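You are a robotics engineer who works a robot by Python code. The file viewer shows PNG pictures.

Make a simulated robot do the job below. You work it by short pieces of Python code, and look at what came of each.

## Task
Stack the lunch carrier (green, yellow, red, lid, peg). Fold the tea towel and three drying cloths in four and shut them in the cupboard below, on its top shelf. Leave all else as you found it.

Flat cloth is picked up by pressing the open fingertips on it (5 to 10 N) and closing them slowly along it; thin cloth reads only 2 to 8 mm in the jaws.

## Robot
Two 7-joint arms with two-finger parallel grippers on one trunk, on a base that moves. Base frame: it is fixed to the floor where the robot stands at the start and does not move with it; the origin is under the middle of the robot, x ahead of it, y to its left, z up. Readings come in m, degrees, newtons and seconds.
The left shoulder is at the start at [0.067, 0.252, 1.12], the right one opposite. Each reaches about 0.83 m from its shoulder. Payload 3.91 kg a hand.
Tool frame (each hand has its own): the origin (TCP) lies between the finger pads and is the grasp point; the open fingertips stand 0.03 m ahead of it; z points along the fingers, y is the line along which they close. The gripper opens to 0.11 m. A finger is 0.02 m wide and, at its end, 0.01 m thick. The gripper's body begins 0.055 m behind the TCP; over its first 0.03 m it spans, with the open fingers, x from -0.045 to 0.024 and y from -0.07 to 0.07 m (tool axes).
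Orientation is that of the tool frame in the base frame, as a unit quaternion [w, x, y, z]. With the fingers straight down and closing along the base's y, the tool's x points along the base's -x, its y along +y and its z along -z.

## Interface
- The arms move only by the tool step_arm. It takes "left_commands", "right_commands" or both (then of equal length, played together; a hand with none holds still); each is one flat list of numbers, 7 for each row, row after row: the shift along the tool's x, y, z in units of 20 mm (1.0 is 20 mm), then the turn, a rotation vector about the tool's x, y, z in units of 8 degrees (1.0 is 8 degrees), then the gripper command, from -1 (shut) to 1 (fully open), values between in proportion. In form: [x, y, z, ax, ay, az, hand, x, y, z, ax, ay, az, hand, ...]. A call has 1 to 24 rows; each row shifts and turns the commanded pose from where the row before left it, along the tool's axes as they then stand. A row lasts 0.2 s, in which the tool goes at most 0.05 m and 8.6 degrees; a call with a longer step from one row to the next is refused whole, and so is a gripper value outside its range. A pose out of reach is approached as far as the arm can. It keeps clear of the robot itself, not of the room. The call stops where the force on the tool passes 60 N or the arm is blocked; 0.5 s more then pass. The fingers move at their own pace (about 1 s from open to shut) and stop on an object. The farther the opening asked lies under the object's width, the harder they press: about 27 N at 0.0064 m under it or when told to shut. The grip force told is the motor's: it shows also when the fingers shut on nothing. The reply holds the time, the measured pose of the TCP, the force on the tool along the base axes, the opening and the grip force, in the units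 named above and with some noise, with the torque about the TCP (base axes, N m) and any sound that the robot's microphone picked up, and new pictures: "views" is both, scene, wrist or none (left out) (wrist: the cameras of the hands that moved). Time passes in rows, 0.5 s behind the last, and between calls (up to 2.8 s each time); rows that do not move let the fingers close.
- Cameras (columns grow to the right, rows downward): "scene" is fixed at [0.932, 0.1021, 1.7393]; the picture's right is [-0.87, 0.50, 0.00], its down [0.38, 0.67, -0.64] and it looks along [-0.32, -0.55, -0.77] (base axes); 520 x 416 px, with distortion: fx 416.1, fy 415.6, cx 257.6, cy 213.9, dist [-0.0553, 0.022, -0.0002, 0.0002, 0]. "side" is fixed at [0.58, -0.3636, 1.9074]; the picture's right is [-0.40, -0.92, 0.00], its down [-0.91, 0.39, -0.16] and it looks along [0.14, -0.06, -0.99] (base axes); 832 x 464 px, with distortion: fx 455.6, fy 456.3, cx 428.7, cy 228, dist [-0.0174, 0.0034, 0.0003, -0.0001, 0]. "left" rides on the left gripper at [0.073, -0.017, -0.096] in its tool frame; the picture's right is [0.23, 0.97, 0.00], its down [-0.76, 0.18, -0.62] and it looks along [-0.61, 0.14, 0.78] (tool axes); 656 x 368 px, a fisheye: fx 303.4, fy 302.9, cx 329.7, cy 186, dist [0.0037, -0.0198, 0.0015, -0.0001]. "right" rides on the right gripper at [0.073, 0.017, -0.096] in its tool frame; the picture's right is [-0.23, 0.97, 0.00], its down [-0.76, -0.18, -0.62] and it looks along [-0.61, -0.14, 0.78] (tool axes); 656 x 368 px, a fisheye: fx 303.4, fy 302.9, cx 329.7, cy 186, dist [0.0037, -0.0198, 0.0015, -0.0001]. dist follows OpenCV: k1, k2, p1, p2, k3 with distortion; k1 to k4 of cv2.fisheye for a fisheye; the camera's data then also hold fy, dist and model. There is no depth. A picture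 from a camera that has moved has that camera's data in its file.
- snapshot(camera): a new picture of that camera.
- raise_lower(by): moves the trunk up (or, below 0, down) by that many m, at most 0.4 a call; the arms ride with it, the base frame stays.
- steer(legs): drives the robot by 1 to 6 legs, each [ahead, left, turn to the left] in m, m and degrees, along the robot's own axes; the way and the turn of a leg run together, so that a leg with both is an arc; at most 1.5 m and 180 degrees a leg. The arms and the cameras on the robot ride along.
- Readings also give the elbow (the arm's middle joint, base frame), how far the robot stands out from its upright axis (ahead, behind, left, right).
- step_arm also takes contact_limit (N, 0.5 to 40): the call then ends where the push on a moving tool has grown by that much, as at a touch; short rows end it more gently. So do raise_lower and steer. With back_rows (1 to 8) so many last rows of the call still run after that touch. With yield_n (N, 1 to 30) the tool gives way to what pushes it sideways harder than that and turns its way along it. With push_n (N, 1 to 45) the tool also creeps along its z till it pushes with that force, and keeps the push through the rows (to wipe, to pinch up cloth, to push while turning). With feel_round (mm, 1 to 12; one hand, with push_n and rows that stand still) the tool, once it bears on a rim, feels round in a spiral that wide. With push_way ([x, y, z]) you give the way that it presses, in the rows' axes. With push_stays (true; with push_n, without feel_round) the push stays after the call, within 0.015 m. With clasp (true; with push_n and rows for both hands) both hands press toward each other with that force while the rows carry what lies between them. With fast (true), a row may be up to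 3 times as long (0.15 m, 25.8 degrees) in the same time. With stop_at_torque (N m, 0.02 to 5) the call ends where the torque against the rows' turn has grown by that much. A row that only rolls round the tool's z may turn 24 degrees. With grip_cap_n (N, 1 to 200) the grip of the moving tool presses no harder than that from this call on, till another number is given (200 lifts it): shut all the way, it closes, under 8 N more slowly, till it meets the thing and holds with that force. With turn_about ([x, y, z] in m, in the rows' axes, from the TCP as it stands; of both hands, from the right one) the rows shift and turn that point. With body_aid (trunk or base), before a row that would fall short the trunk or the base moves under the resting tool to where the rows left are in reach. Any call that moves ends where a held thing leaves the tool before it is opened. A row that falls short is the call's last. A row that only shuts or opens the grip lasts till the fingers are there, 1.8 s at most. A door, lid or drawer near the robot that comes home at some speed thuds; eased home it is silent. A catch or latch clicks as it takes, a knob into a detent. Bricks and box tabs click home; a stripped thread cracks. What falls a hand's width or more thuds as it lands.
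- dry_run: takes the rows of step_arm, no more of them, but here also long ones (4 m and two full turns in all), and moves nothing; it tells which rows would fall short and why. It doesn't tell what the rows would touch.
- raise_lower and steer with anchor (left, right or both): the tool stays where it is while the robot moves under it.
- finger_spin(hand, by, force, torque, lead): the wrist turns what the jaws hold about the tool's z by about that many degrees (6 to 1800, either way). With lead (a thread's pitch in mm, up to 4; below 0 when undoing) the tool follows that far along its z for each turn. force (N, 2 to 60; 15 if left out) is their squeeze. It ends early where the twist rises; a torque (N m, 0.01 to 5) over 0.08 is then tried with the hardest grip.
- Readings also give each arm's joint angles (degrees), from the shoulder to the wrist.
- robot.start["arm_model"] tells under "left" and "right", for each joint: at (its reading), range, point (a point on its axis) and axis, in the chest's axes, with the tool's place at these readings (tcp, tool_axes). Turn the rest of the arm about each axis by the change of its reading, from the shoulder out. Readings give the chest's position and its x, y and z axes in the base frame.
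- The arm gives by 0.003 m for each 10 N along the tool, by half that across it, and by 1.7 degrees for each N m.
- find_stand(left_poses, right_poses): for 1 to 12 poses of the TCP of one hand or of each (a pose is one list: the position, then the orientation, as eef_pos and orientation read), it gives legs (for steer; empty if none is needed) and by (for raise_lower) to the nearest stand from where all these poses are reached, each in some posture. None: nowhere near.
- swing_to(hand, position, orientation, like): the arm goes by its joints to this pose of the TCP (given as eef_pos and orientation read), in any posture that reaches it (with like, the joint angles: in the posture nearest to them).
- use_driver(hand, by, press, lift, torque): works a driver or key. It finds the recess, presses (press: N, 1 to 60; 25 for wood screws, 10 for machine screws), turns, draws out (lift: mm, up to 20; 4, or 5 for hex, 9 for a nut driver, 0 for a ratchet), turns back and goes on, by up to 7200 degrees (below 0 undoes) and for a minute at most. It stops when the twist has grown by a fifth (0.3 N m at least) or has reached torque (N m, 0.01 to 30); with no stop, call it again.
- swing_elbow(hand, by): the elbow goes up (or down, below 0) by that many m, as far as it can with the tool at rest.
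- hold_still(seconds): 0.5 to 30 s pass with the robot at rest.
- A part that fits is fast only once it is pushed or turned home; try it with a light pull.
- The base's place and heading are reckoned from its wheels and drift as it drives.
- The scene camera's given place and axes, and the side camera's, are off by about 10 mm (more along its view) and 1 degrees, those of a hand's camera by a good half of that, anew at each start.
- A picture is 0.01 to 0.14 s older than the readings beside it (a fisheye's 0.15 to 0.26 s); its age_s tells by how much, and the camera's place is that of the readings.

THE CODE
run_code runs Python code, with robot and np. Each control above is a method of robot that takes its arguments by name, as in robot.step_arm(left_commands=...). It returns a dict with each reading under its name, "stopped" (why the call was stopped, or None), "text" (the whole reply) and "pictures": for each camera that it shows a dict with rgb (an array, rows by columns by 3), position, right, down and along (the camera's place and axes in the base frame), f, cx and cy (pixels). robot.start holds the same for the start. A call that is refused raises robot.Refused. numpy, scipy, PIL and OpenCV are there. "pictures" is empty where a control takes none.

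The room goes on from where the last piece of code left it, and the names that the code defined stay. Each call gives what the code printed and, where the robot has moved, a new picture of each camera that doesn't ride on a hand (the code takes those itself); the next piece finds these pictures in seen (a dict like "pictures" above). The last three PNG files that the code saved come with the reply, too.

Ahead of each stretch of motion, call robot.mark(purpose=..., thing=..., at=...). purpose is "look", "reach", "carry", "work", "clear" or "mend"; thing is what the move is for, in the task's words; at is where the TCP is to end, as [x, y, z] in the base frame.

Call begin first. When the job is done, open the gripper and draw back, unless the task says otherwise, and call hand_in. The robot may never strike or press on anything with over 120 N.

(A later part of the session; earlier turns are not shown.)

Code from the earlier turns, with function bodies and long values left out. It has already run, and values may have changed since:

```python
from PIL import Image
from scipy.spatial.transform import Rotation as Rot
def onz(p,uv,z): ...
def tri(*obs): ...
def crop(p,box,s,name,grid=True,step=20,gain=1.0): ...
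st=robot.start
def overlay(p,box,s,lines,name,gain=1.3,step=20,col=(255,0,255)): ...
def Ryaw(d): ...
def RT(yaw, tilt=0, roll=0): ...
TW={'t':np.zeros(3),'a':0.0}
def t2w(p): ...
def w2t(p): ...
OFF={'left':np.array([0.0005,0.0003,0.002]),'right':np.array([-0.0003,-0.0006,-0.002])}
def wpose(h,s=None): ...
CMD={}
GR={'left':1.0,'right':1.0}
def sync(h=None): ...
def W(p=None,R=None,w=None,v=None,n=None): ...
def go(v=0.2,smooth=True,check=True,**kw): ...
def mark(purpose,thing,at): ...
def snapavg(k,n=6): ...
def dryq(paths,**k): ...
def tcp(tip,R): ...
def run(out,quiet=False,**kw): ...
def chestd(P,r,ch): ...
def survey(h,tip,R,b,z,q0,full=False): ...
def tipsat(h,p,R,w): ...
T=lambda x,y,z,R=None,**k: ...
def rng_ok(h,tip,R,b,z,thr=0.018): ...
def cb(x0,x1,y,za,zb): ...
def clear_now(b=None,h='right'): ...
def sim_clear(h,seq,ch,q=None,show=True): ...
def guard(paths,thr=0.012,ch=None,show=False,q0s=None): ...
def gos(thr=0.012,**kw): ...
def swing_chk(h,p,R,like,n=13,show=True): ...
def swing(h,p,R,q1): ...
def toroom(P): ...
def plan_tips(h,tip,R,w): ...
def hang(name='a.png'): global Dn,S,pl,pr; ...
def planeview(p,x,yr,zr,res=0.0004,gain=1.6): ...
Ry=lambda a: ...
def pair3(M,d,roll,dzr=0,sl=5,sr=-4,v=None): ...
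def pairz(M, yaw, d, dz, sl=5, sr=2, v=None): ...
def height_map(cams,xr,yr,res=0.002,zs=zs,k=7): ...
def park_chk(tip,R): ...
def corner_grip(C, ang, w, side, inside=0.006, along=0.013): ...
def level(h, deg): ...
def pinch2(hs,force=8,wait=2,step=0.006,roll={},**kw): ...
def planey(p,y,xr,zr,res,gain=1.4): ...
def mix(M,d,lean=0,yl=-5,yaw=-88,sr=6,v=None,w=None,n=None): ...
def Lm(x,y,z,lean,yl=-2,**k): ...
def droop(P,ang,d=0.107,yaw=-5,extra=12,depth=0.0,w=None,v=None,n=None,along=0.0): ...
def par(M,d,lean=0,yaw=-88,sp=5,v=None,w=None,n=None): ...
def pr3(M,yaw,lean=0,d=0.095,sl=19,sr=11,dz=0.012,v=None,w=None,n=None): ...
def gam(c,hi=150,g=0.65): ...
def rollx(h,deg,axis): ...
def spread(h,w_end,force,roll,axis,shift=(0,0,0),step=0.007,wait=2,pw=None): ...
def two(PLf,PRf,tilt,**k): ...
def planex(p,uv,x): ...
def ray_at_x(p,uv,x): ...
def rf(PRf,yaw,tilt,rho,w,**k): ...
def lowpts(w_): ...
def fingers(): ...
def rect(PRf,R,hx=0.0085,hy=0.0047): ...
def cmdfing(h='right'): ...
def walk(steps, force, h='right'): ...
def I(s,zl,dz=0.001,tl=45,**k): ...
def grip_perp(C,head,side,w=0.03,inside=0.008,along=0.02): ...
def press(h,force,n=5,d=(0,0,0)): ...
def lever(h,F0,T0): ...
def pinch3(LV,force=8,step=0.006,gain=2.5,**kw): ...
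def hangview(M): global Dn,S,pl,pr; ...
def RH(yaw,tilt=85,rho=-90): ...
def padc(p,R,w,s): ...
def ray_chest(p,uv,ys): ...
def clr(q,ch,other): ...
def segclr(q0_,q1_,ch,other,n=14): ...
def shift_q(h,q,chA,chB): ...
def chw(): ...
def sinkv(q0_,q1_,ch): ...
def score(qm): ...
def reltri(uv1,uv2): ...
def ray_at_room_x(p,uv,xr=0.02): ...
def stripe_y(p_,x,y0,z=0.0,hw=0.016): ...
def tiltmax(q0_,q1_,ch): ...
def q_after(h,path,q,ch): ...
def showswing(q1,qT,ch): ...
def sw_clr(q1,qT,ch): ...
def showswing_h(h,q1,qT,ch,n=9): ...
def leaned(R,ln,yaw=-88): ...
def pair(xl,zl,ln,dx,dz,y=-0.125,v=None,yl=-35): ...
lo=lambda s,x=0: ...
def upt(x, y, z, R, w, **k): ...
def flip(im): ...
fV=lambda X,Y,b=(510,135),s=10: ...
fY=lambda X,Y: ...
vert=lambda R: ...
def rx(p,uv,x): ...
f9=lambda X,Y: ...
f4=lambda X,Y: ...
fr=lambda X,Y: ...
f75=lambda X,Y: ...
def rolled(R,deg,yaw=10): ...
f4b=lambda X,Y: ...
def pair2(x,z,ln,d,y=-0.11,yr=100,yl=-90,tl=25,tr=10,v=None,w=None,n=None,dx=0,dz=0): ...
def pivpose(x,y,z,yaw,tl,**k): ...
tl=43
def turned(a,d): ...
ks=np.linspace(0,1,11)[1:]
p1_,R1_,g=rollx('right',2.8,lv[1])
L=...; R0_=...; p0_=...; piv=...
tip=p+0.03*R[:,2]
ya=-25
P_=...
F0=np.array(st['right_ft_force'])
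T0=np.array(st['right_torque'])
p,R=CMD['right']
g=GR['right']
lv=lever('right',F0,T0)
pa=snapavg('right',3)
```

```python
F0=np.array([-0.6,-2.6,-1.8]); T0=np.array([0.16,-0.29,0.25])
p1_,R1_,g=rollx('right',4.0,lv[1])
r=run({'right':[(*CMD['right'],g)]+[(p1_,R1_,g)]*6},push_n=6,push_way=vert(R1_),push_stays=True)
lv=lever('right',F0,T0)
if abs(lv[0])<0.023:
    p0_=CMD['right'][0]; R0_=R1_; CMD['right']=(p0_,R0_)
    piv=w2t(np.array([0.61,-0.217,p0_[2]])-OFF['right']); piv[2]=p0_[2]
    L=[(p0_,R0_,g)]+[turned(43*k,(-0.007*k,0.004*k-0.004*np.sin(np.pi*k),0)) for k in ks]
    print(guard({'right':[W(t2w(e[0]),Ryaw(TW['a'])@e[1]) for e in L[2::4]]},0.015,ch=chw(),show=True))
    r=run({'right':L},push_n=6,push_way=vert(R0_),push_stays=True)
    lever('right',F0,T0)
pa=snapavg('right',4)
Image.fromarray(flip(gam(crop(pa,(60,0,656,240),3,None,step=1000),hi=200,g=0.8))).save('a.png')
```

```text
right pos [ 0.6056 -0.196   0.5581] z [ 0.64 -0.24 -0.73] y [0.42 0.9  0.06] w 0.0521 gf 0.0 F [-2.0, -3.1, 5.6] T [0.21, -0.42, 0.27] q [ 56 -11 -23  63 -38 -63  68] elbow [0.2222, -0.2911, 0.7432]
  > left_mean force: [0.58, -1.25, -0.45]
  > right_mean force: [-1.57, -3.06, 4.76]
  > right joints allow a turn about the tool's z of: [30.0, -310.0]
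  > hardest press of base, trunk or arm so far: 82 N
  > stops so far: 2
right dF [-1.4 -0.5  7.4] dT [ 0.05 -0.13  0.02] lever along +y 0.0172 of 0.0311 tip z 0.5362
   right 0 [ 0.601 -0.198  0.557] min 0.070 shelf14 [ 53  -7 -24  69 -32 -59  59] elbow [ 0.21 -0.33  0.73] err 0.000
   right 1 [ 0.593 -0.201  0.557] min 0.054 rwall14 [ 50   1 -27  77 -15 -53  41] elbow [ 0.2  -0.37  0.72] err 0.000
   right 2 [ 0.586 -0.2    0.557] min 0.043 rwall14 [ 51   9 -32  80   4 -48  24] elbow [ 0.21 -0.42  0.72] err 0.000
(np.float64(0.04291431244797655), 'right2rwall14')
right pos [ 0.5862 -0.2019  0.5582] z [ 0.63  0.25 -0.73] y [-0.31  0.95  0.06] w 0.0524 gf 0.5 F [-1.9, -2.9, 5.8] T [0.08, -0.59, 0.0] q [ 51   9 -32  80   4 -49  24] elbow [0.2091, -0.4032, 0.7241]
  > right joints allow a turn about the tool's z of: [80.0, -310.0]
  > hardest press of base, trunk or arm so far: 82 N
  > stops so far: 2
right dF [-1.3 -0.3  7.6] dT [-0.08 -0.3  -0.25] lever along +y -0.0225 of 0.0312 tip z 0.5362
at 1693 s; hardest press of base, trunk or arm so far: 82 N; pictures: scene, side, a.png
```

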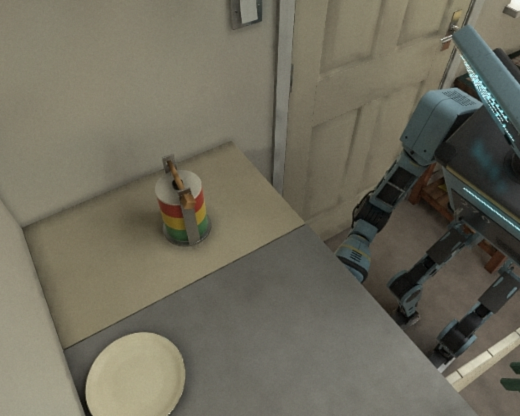

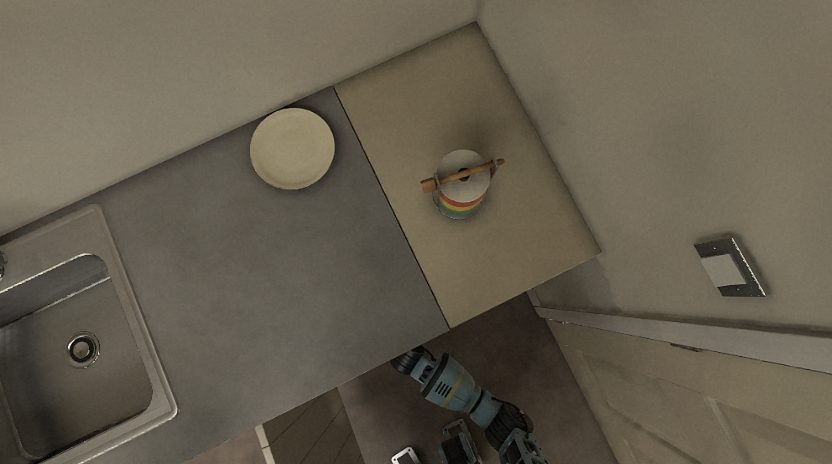

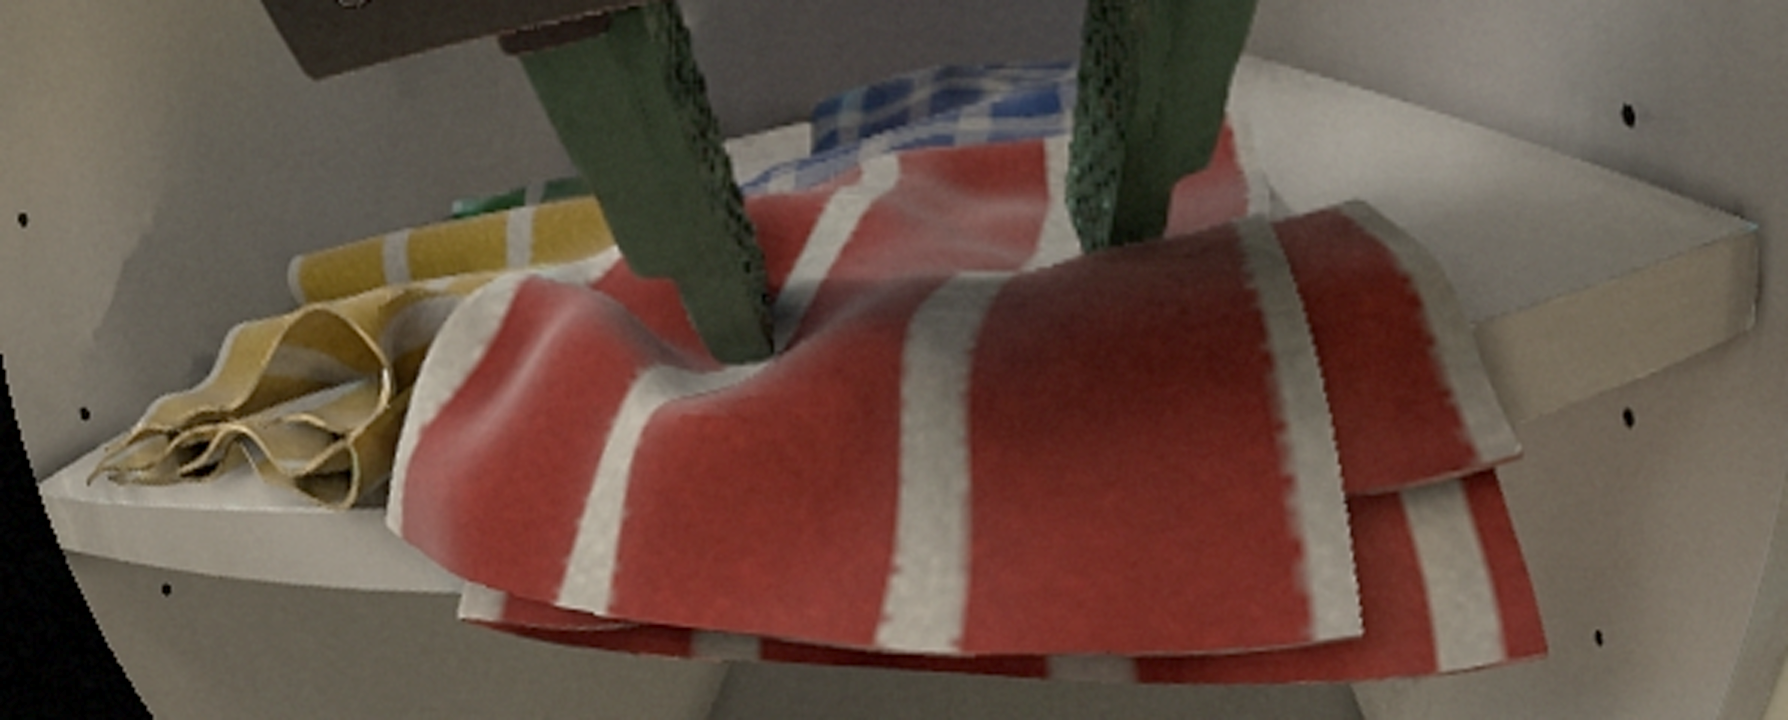

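```python
sync(); p,R=wpose('right'); tip=p+0.03*R[:,2]
R62=RH(4,62); R75=RH(4,75); Rm=Rot.from_matrix([RT(15,43),R62]).mean().as_matrix()
PC=[T(tip[0],tip[1],0.572,R,v=0.08),T(0.555,-0.19,0.60,RT(14,45)),T(0.485,-0.19,0.572,Rm,w=0.09),upt(0.535,-0.197,0.572,R62,0.10)]
print(guard({'right':PC},0.015,ch=chw(),show=True)); t_=dryq({'right':PC}); print(t_); assert 'every row' in t_
mark('mend','red drying cloth (side tucked under)',tcp((0.553,-0.197,0.53),R62))
r=gos(right=PC,v=0.15)
pr=snapavg('right',6)
shelf2=[[(0.555+(y+0.02)*-0.05,y,z) for y in np.linspace(-0.33,0.066,16)] for z in (0.523,0.503)]
Image.fromarray(np.rot90(gam(overlay(pr,(150,0,560,280),4,shelf2,None,gain=1.0,step=1000),hi=200,g=0.7),-1).copy()).save('a.png')
```

```text
right 0 [ 0.586 -0.202  0.594] min 0.042 rwall14 [ 51  10 -31  87   5 -55  24] elbow [ 0.21 -0.43  0.73] err 0.000
   right 1 [ 0.534 -0.195  0.621] min 0.049 rwall14 [ 43   9 -33 101  -8 -64  30] elbow [ 0.17 -0.42  0.71] err 0.000
   right 2 [ 0.462 -0.192  0.591] min 0.078 rwall14 [ 41  17 -51 104 -28 -68  14] elbow [ 0.15 -0.46  0.71] err 0.000
   right 3 [ 0.485 -0.2    0.542] min 0.118 rwall12 [ 48  20 -65  89 -43 -60  -1] elbow [ 0.19 -0.48  0.73] err 0.000
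(np.float64(0.04172908617572702), 'right0rwall14')
every row is in reach
clearance 0.042 right0rwall14
right pos [ 0.4834 -0.2006  0.538 ] z [ 0.87  0.07 -0.48] y [-0.48 -0.03 -0.88] w 0.1004 gf 0.0 F [-1.9, -1.9, -3.7] T [0.17, -0.54, 0.22] q [ 48  20 -65  89 -42 -59  -1] elbow [0.1872, -0.4599, 0.7251]
  > right joints allow a turn about the tool's z of: [160.0, -230.0]
  > hardest press of base, trunk or arm so far: 82 N
  > stops so far: 2
at 1697 s; hardest press of base, trunk or arm so far: 82 N; pictures: scene, side, a.png
```

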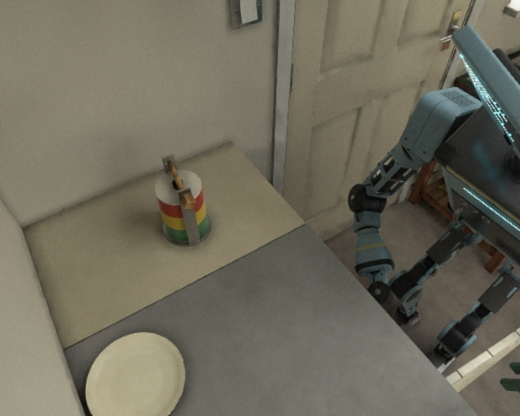

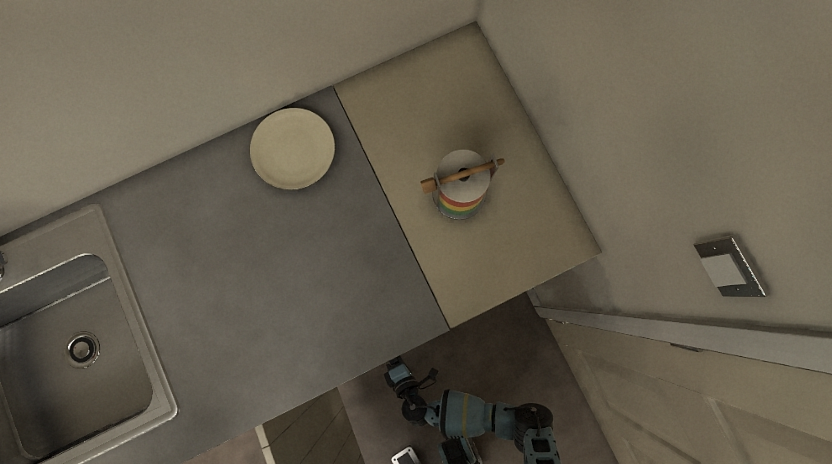

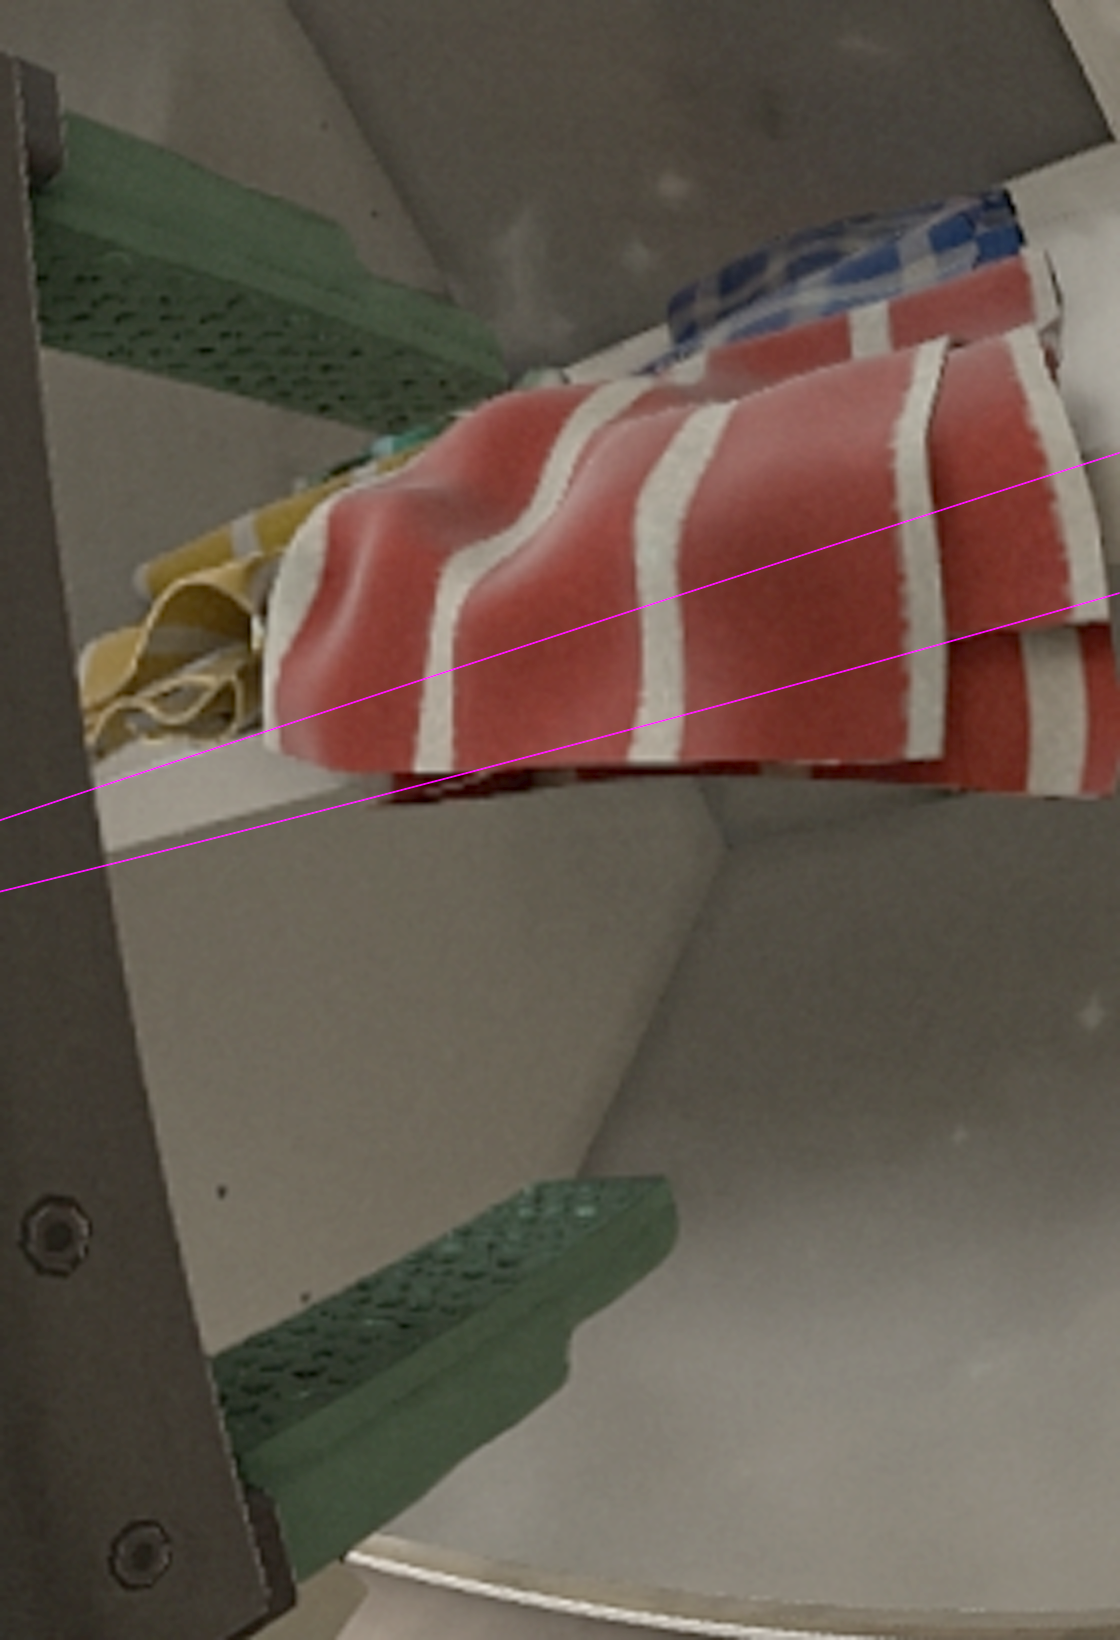

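```python
for nm,a,b in (('s2',(340.5,116.3),(350,23.3)),('s3',(342.5,171.8),(461,36.7)),('c1',(339.3,44.3),(202.7,28.3)),('c3',(348.8,2.5),(140.3,21.7)),('c2',(304.5,3),(149,88)),('spine',(335,213),(526,65))):
    print(nm,tri((pr,a),(pa,b)))
print(pr['position'],pa['position'])
for uv in ((343,250),(338,230)): print(onz(pr,np.array(uv,float),0.523))
for X,Y in ((1480,325),(1757,228),(45,480),(380,505)):
    print('edge',onz(pa,np.array([656-X/3,240-Y/3]),0.523).round(3))
```

```text
s2 (array([ 0.5491, -0.1929,  0.5042]), [0.003, 0.003])
s3 (array([ 0.5601, -0.1379,  0.5054]), [0.0003, 0.0003])
c1 (array([ 0.5351, -0.2433,  0.5057]), [0.0057, 0.0057])
c3 (array([ 0.531 , -0.2642,  0.4981]), [0.0059, 0.0059])
c2 (array([ 0.5479, -0.2668,  0.5139]), [0.0059, 0.0059])
spine (array([ 0.56  , -0.1011,  0.5206]), [0.0003, 0.0003])
[ 0.3971 -0.2841  0.5745] [ 0.4657 -0.2316  0.5786]
[ 0.5614 -0.0478  0.523 ]
[ 0.5579 -0.0827  0.523 ]
edge [ 0.578 -0.275  0.523]
edge [ 0.583 -0.331  0.523]
edge [0.556 0.095 0.523]
edge [ 0.563 -0.096  0.523]
at 1697 s; hardest press of base, trunk or arm so far: 82 N; pictures: none, as the robot has not moved
```

```python
def lpt(x,y,z,R,w,**k): return T(*(np.array([x,y,z])-R[:,1]*w/2),R,w=w,**k)
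yc=-0.186
P1=[lpt(0.53,yc-0.004,0.476,R62,0.108),lpt(0.572,yc,0.478,R62,0.108,v=0.08)]
P2=[lpt(0.571,yc,0.489,R62,0.108),lpt(0.559,yc,0.498,R62,0.108),lpt(0.556,yc,0.511,R62,0.108),lpt(0.556,yc,0.523,R62,0.108)]
print(guard({'right':P1+P2},0.012,ch=chw(),show=True)); t_=dryq({'right':P1+P2}); print(t_); assert 'every row' in t_
r=gos(right=P1,v=0.12)
p_a=snapavg('right',3)
r=go(right=P2,v=0.04,contact_limit=5,smooth=False)
pr=snapavg('right',4)
Image.fromarray(np.hstack([np.rot90(gam(overlay(p_,(190,0,520,280),3.3,shelf2,None,gain=1.0,step=1000),hi=200,g=0.7),-1) for p_ in (p_a,pr)])).save('a.png')
```

```text
right 0 [ 0.529 -0.19   0.538] min 0.084 rwall12 [ 53  17 -64  80 -40 -56  -1] elbow [ 0.22 -0.45  0.73] err 0.000
   right 1 [ 0.571 -0.186  0.54 ] min 0.048 shelf13 [ 58  14 -63  73 -38 -51  -2] elbow [ 0.24 -0.44  0.74] err 0.000
   right 2 [ 0.57  -0.186  0.551] min 0.050 shelf13 [ 58  15 -63  76 -36 -53  -4] elbow [ 0.24 -0.44  0.74] err 0.000
   right 3 [ 0.558 -0.186  0.56 ] min 0.060 shelf13 [ 57  16 -63  80 -36 -55  -5] elbow [ 0.23 -0.45  0.74] err 0.000
   right 4 [ 0.555 -0.186  0.573] min 0.066 rwall12 [ 57  17 -63  83 -34 -57  -7] elbow [ 0.23 -0.45  0.74] err 0.000
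   right 5 [ 0.555 -0.186  0.585] min 0.067 rwall12 [ 57  18 -62  86 -33 -59  -9] elbow [ 0.24 -0.46  0.74] err 0.000
(np.float64(0.04769257941808546), 'right1shelf13')
every row is in reach
clearance 0.048 right1shelf13
right pos [ 0.5691 -0.1852  0.5351] z [ 0.87  0.07 -0.48] y [-0.48 -0.03 -0.88] w 0.1084 gf 0.0 F [-2.0, -2.1, -3.9] T [0.18, -0.58, 0.25] q [ 57  14 -62  73 -37 -50  -3] elbow [0.2339, -0.416, 0.737]
  > right joints allow a turn about the tool's z of: [150.0, -220.0]
  > hardest press of base, trunk or arm so far: 82 N
  > stops so far: 2
right pos [ 0.5533 -0.1863  0.5802] z [ 0.87  0.07 -0.48] y [-0.48 -0.03 -0.88] w 0.1084 gf 0.1 F [-2.1, -2.1, -3.9] T [0.19, -0.57, 0.24] q [ 57  18 -62  86 -32 -58  -9] elbow [0.232, -0.4401, 0.7399]
  > right joints allow a turn about the tool's z of: [140.0, -220.0]
  > hardest press of base, trunk or arm so far: 82 N
  > stops so far: 2
at 1701 s; hardest press of base, trunk or arm so far: 82 N; pictures: scene, side, a.png
```

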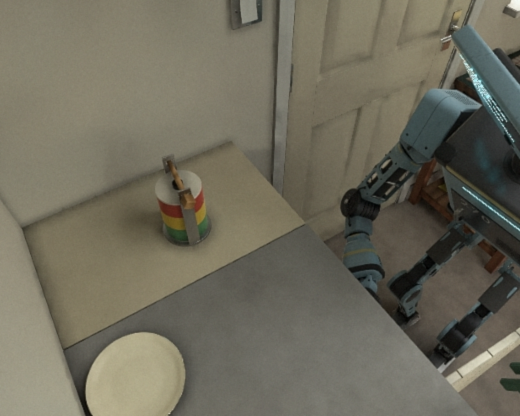

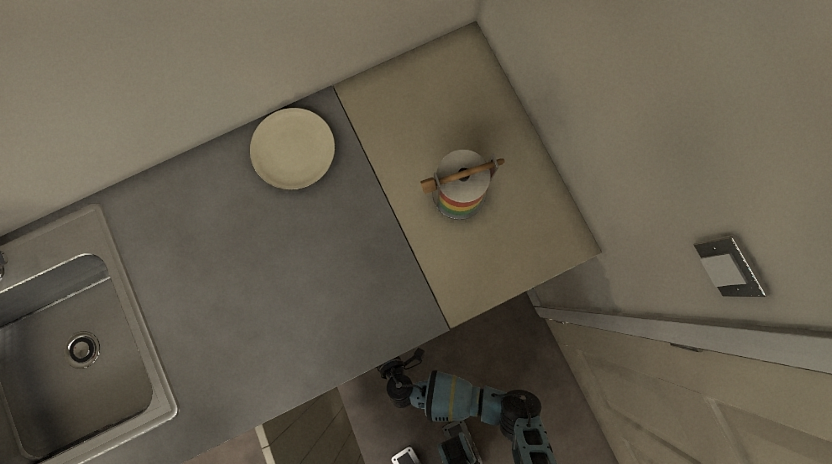

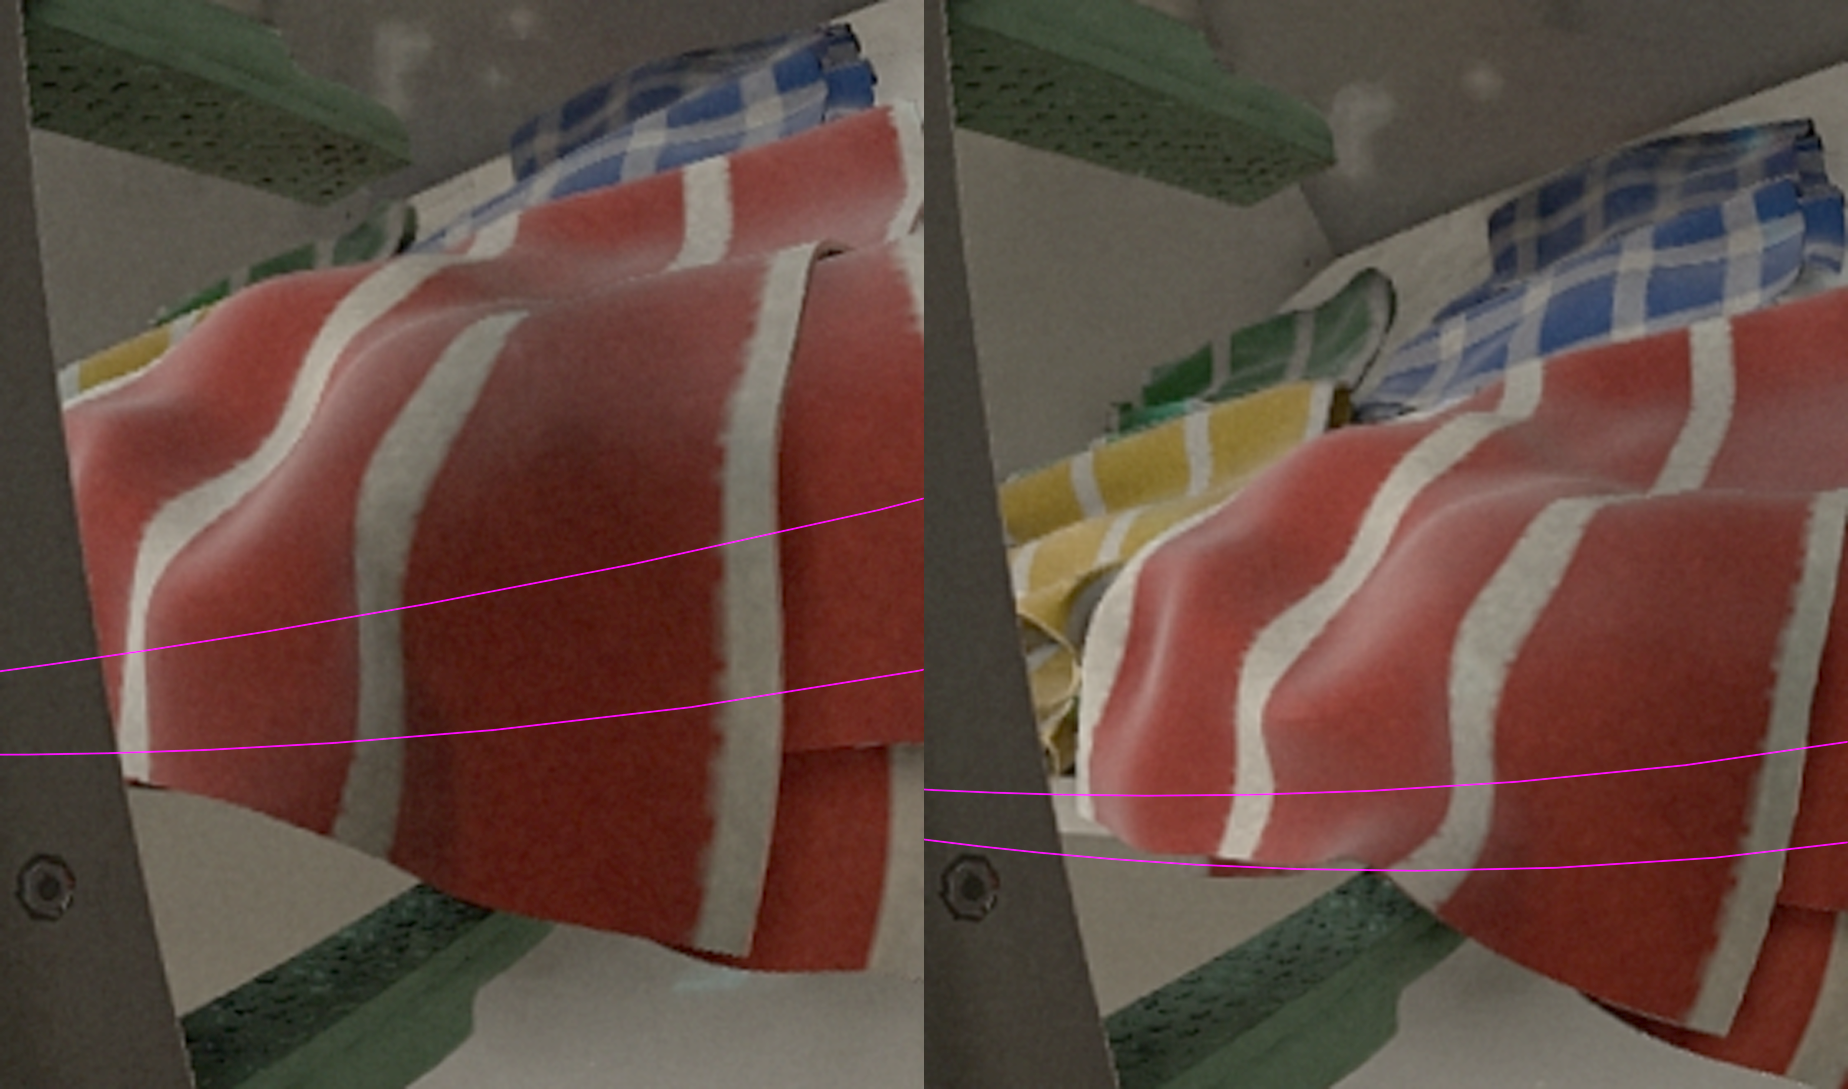

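```python
p,R=wpose('right'); w=st['right_gripper_width']; tipl=p+0.03*R[:,2]+R[:,1]*w/2; print(tipl)
L_=[[tipl-R[:,2]*s+R[:,0]*a for a in (-0.01,0.01)] for s in (0,0.01,0.02,0.03,0.04,0.06)]
Image.fromarray(np.rot90(gam(overlay(pr,(400,60,540,240),8,L_,None,gain=1.0,step=1000),hi=160,g=0.7),-1).copy()).save('a.png')
```

```text
[ 0.5533 -0.186   0.5183]
at 1701 s; hardest press of base, trunk or arm so far: 82 N; pictures: a.png
```

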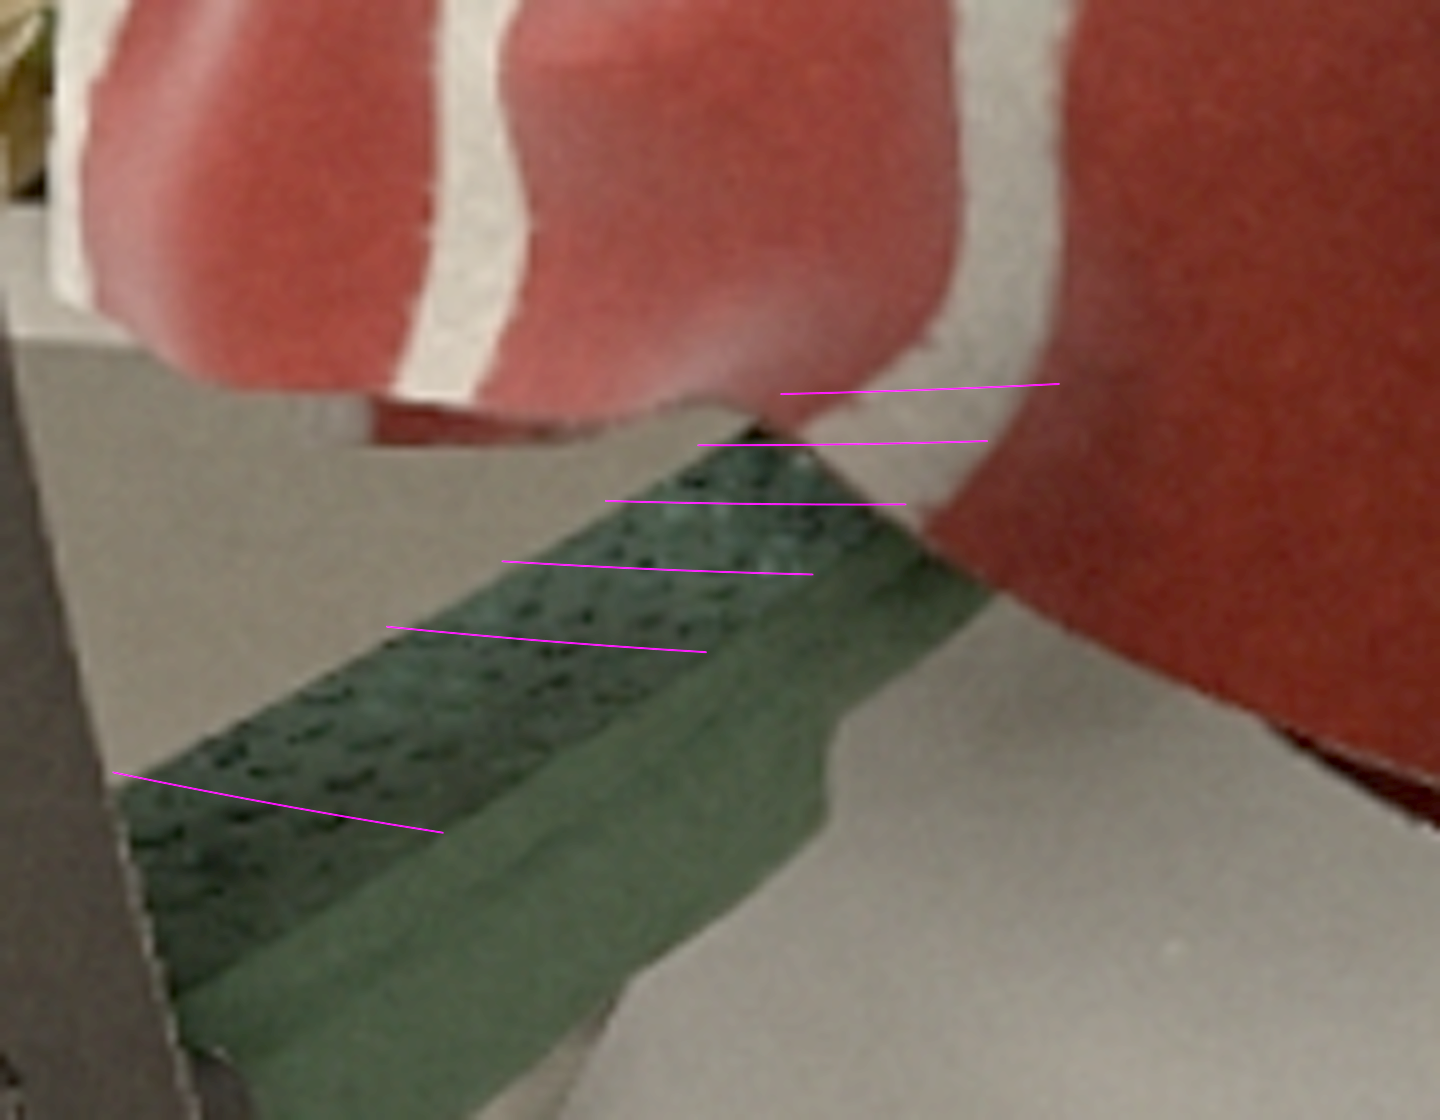

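```python
sync()
r=go(right=[lpt(0.569,yc,0.520,R62,0.108)],v=0.02,contact_limit=2,smooth=False)
pr=snapavg('right',4)
p,R=wpose('right'); w=st['right_gripper_width']; tipl=p+0.03*R[:,2]+R[:,1]*w/2; print(tipl,r['stopped'])
L_=[[tipl-R[:,2]*s+R[:,0]*a for a in (-0.01,0.01)] for s in (0,0.01,0.02,0.03,0.04,0.06)]
Image.fromarray(np.rot90(gam(overlay(pr,(300,0,540,250),5,L_,None,gain=1.0,step=1000),hi=170,g=0.7),-1).copy()).save('a.png')
```

```text
right pos [ 0.5639 -0.1856  0.5822] z [ 0.88  0.06 -0.48] y [-0.48 -0.03 -0.88] w 0.1084 gf 0.2 F [-2.9, -2.2, -3.4] T [0.17, -0.5, 0.25] q [ 58  17 -62  84 -32 -58 -10] elbow [0.2369, -0.434, 0.7411]
  > right joints allow a turn about the tool's z of: [140.0, -220.0]
  > hardest press of base, trunk or arm so far: 82 N
  > stops so far: 2
  > stopped in row 4 (right hand): the force on the tool changed by as much as was asked; the commanded pose now lies on the row's line, as far along as the tool got
[ 0.5644 -0.1856  0.5203] stopped in row 4 (right hand): the force on the tool changed by as much as was asked; the commanded pose now lies on the row's line, as far along as the tool got
at 1703 s; hardest press of base, trunk or arm so far: 82 N; pictures: scene, side, a.png
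```

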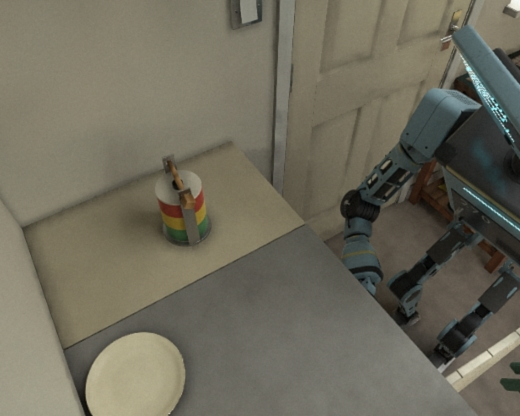

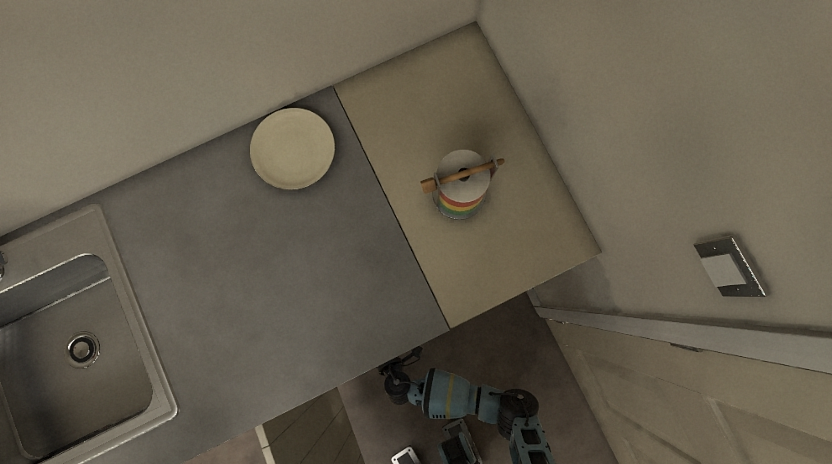

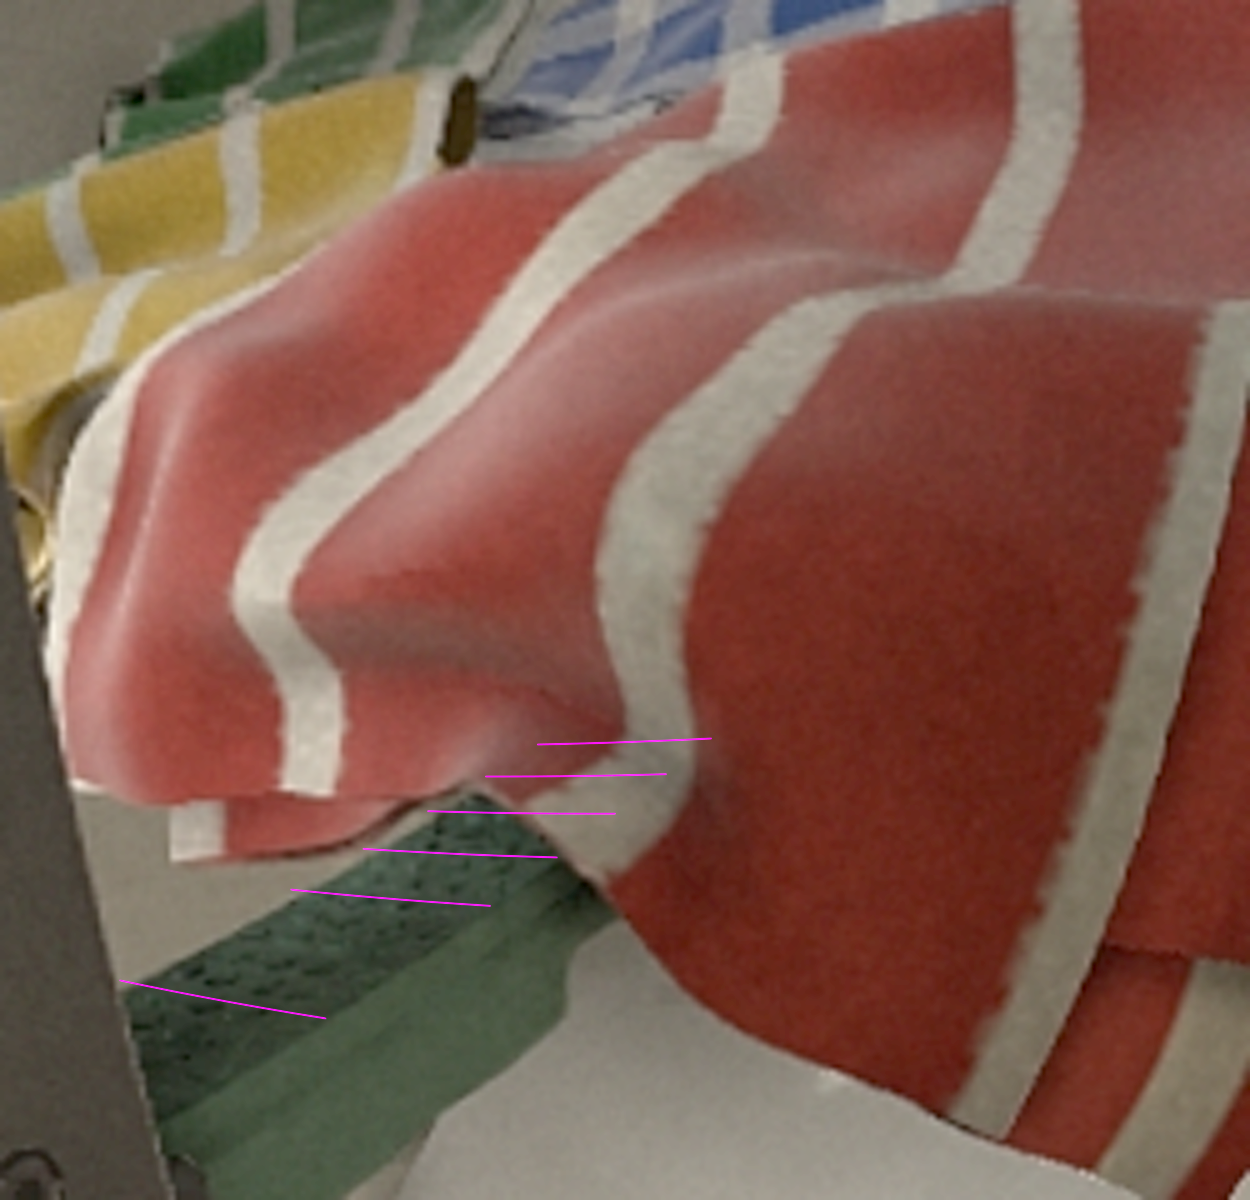

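```python
r=go(right=[lpt(0.5615,yc,0.523,R62,0.108),lpt(0.5615,yc,0.524,R62,0.0,n=11),lpt(0.5615,yc,0.524,R62,0.0,n=2)],v=0.06,smooth=False)
pr=snapavg('right',4)
Image.fromarray(np.rot90(gam(crop(pr,(180,0,540,280),4,None,step=1000),hi=190,g=0.7),-1).copy()).save('a.png')
```

```text
right pos [ 0.5382 -0.1871  0.5426] z [ 0.89  0.06 -0.45] y [-0.45 -0.03 -0.9 ] w 0.006 gf 20.8 F [0.0, -2.0, 7.8] T [0.14, -0.97, 0.21] q [ 53  15 -63  79 -42 -55  -1] elbow [0.2141, -0.4289, 0.73]
  > left_mean force: [0.47, -0.89, -0.54]
  > right_mean force: [-0.26, -2.22, 7.03]
  > right joints allow a turn about the tool's z of: [160.0, -220.0]
  > hardest press of base, trunk or arm so far: 82 N
  > stops so far: 2
at 1706 s; hardest press of base, trunk or arm so far: 82 N; pictures: scene, side, a.png
```

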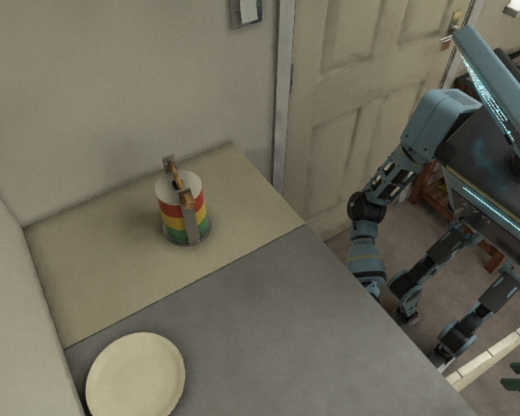

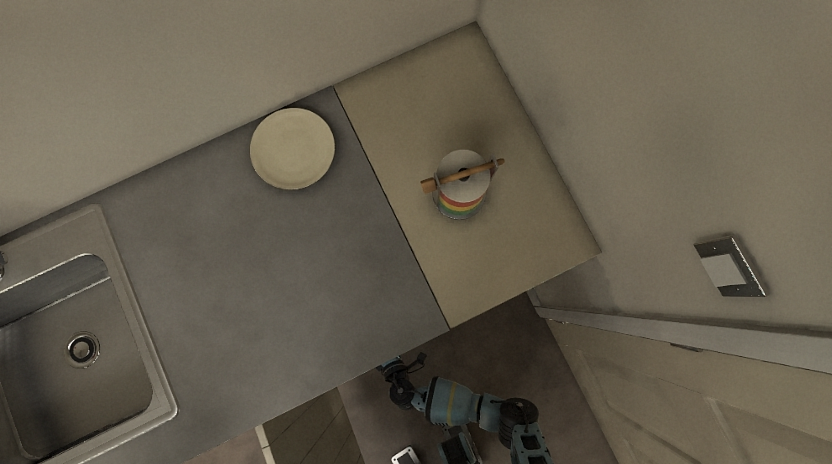

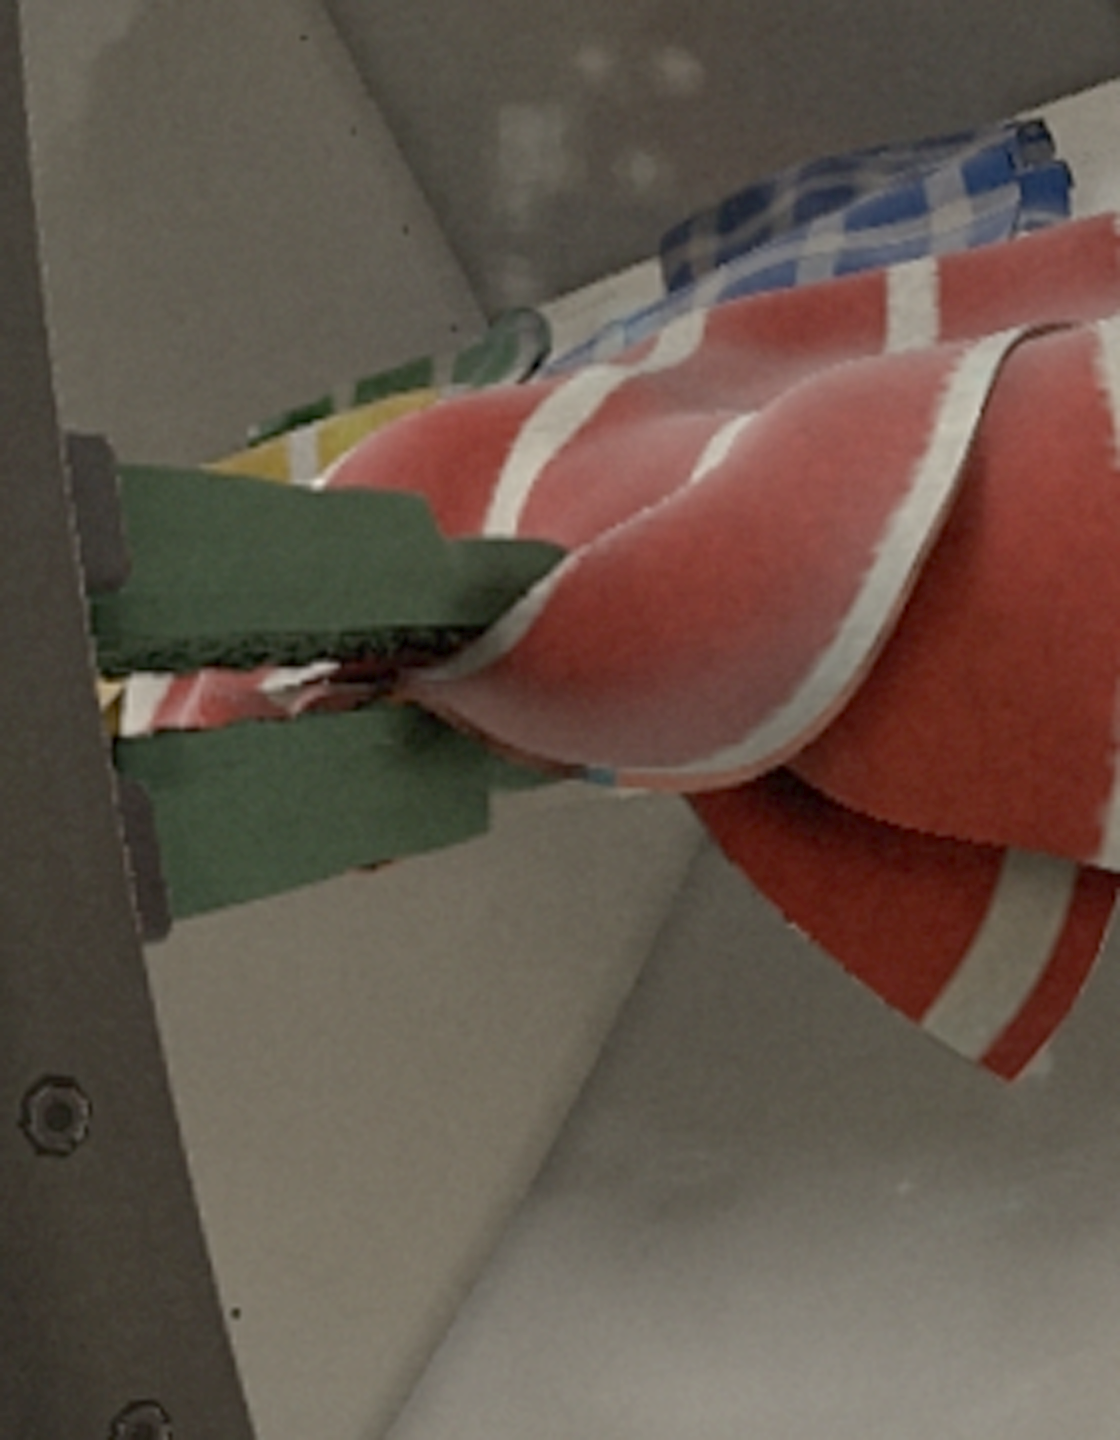

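```python
PU=[T(0.558,yc,0.54,R62,v=0.06),T(0.565,yc,0.59,RH(4,68),v=0.1),T(0.572,yc,0.65,R75,v=0.1),T(0.575,yc,0.695,R75,v=0.1)]
print(guard({'right':PU},0.015,ch=chw(),show=True)); t_=dryq({'right':PU}); print(t_); assert 'every row' in t_
mark('mend','red drying cloth (side tucked under)',PU[-1]['p'])
r=gos(right=PU,v=0.1)
pr=snapavg('right',5)
Image.fromarray(np.rot90(gam(crop(pr,(220,0,656,300),3.6,None,step=1000),hi=190,g=0.7),-1).copy()).save('a.png')
```

```text
right 0 [ 0.532 -0.188  0.554] min 0.081 rwall12 [ 53  17 -62  83 -39 -57  -5] elbow [ 0.21 -0.45  0.73] err 0.000
   right 1 [ 0.537 -0.188  0.601] min 0.081 rwall12 [ 53  19 -62  90 -42 -60  -6] elbow [ 0.22 -0.47  0.73] err 0.000
   right 2 [ 0.543 -0.188  0.658] min 0.077 rwall12 [ 54  20 -62  97 -46 -63  -7] elbow [ 0.22 -0.48  0.74] err 0.000
   right 3 [ 0.546 -0.188  0.703] min 0.072 counter14 [ 56  21 -60 104 -41 -67 -14] elbow [ 0.23 -0.48  0.74] err 0.000
(np.float64(0.07205550332584462), 'right3counter14')
every row is in reach
clearance 0.072 right3counter14
right pos [ 0.5457 -0.1889  0.7015] z [ 0.97  0.07 -0.25] y [-0.25 -0.02 -0.97] w 0.0041 gf 26.9 F [-1.9, -2.0, -4.3] T [0.11, -0.52, 0.25] q [ 56  22 -60 104 -42 -66 -13] elbow [0.2299, -0.4631, 0.7451]
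  > right joints allow a turn about the tool's z of: [150.0, -230.0]
  > hardest press of base, trunk or arm so far: 82 N
  > stops so far: 2
at 1709 s; hardest press of base, trunk or arm so far: 82 N; pictures: scene, side, a.png
```

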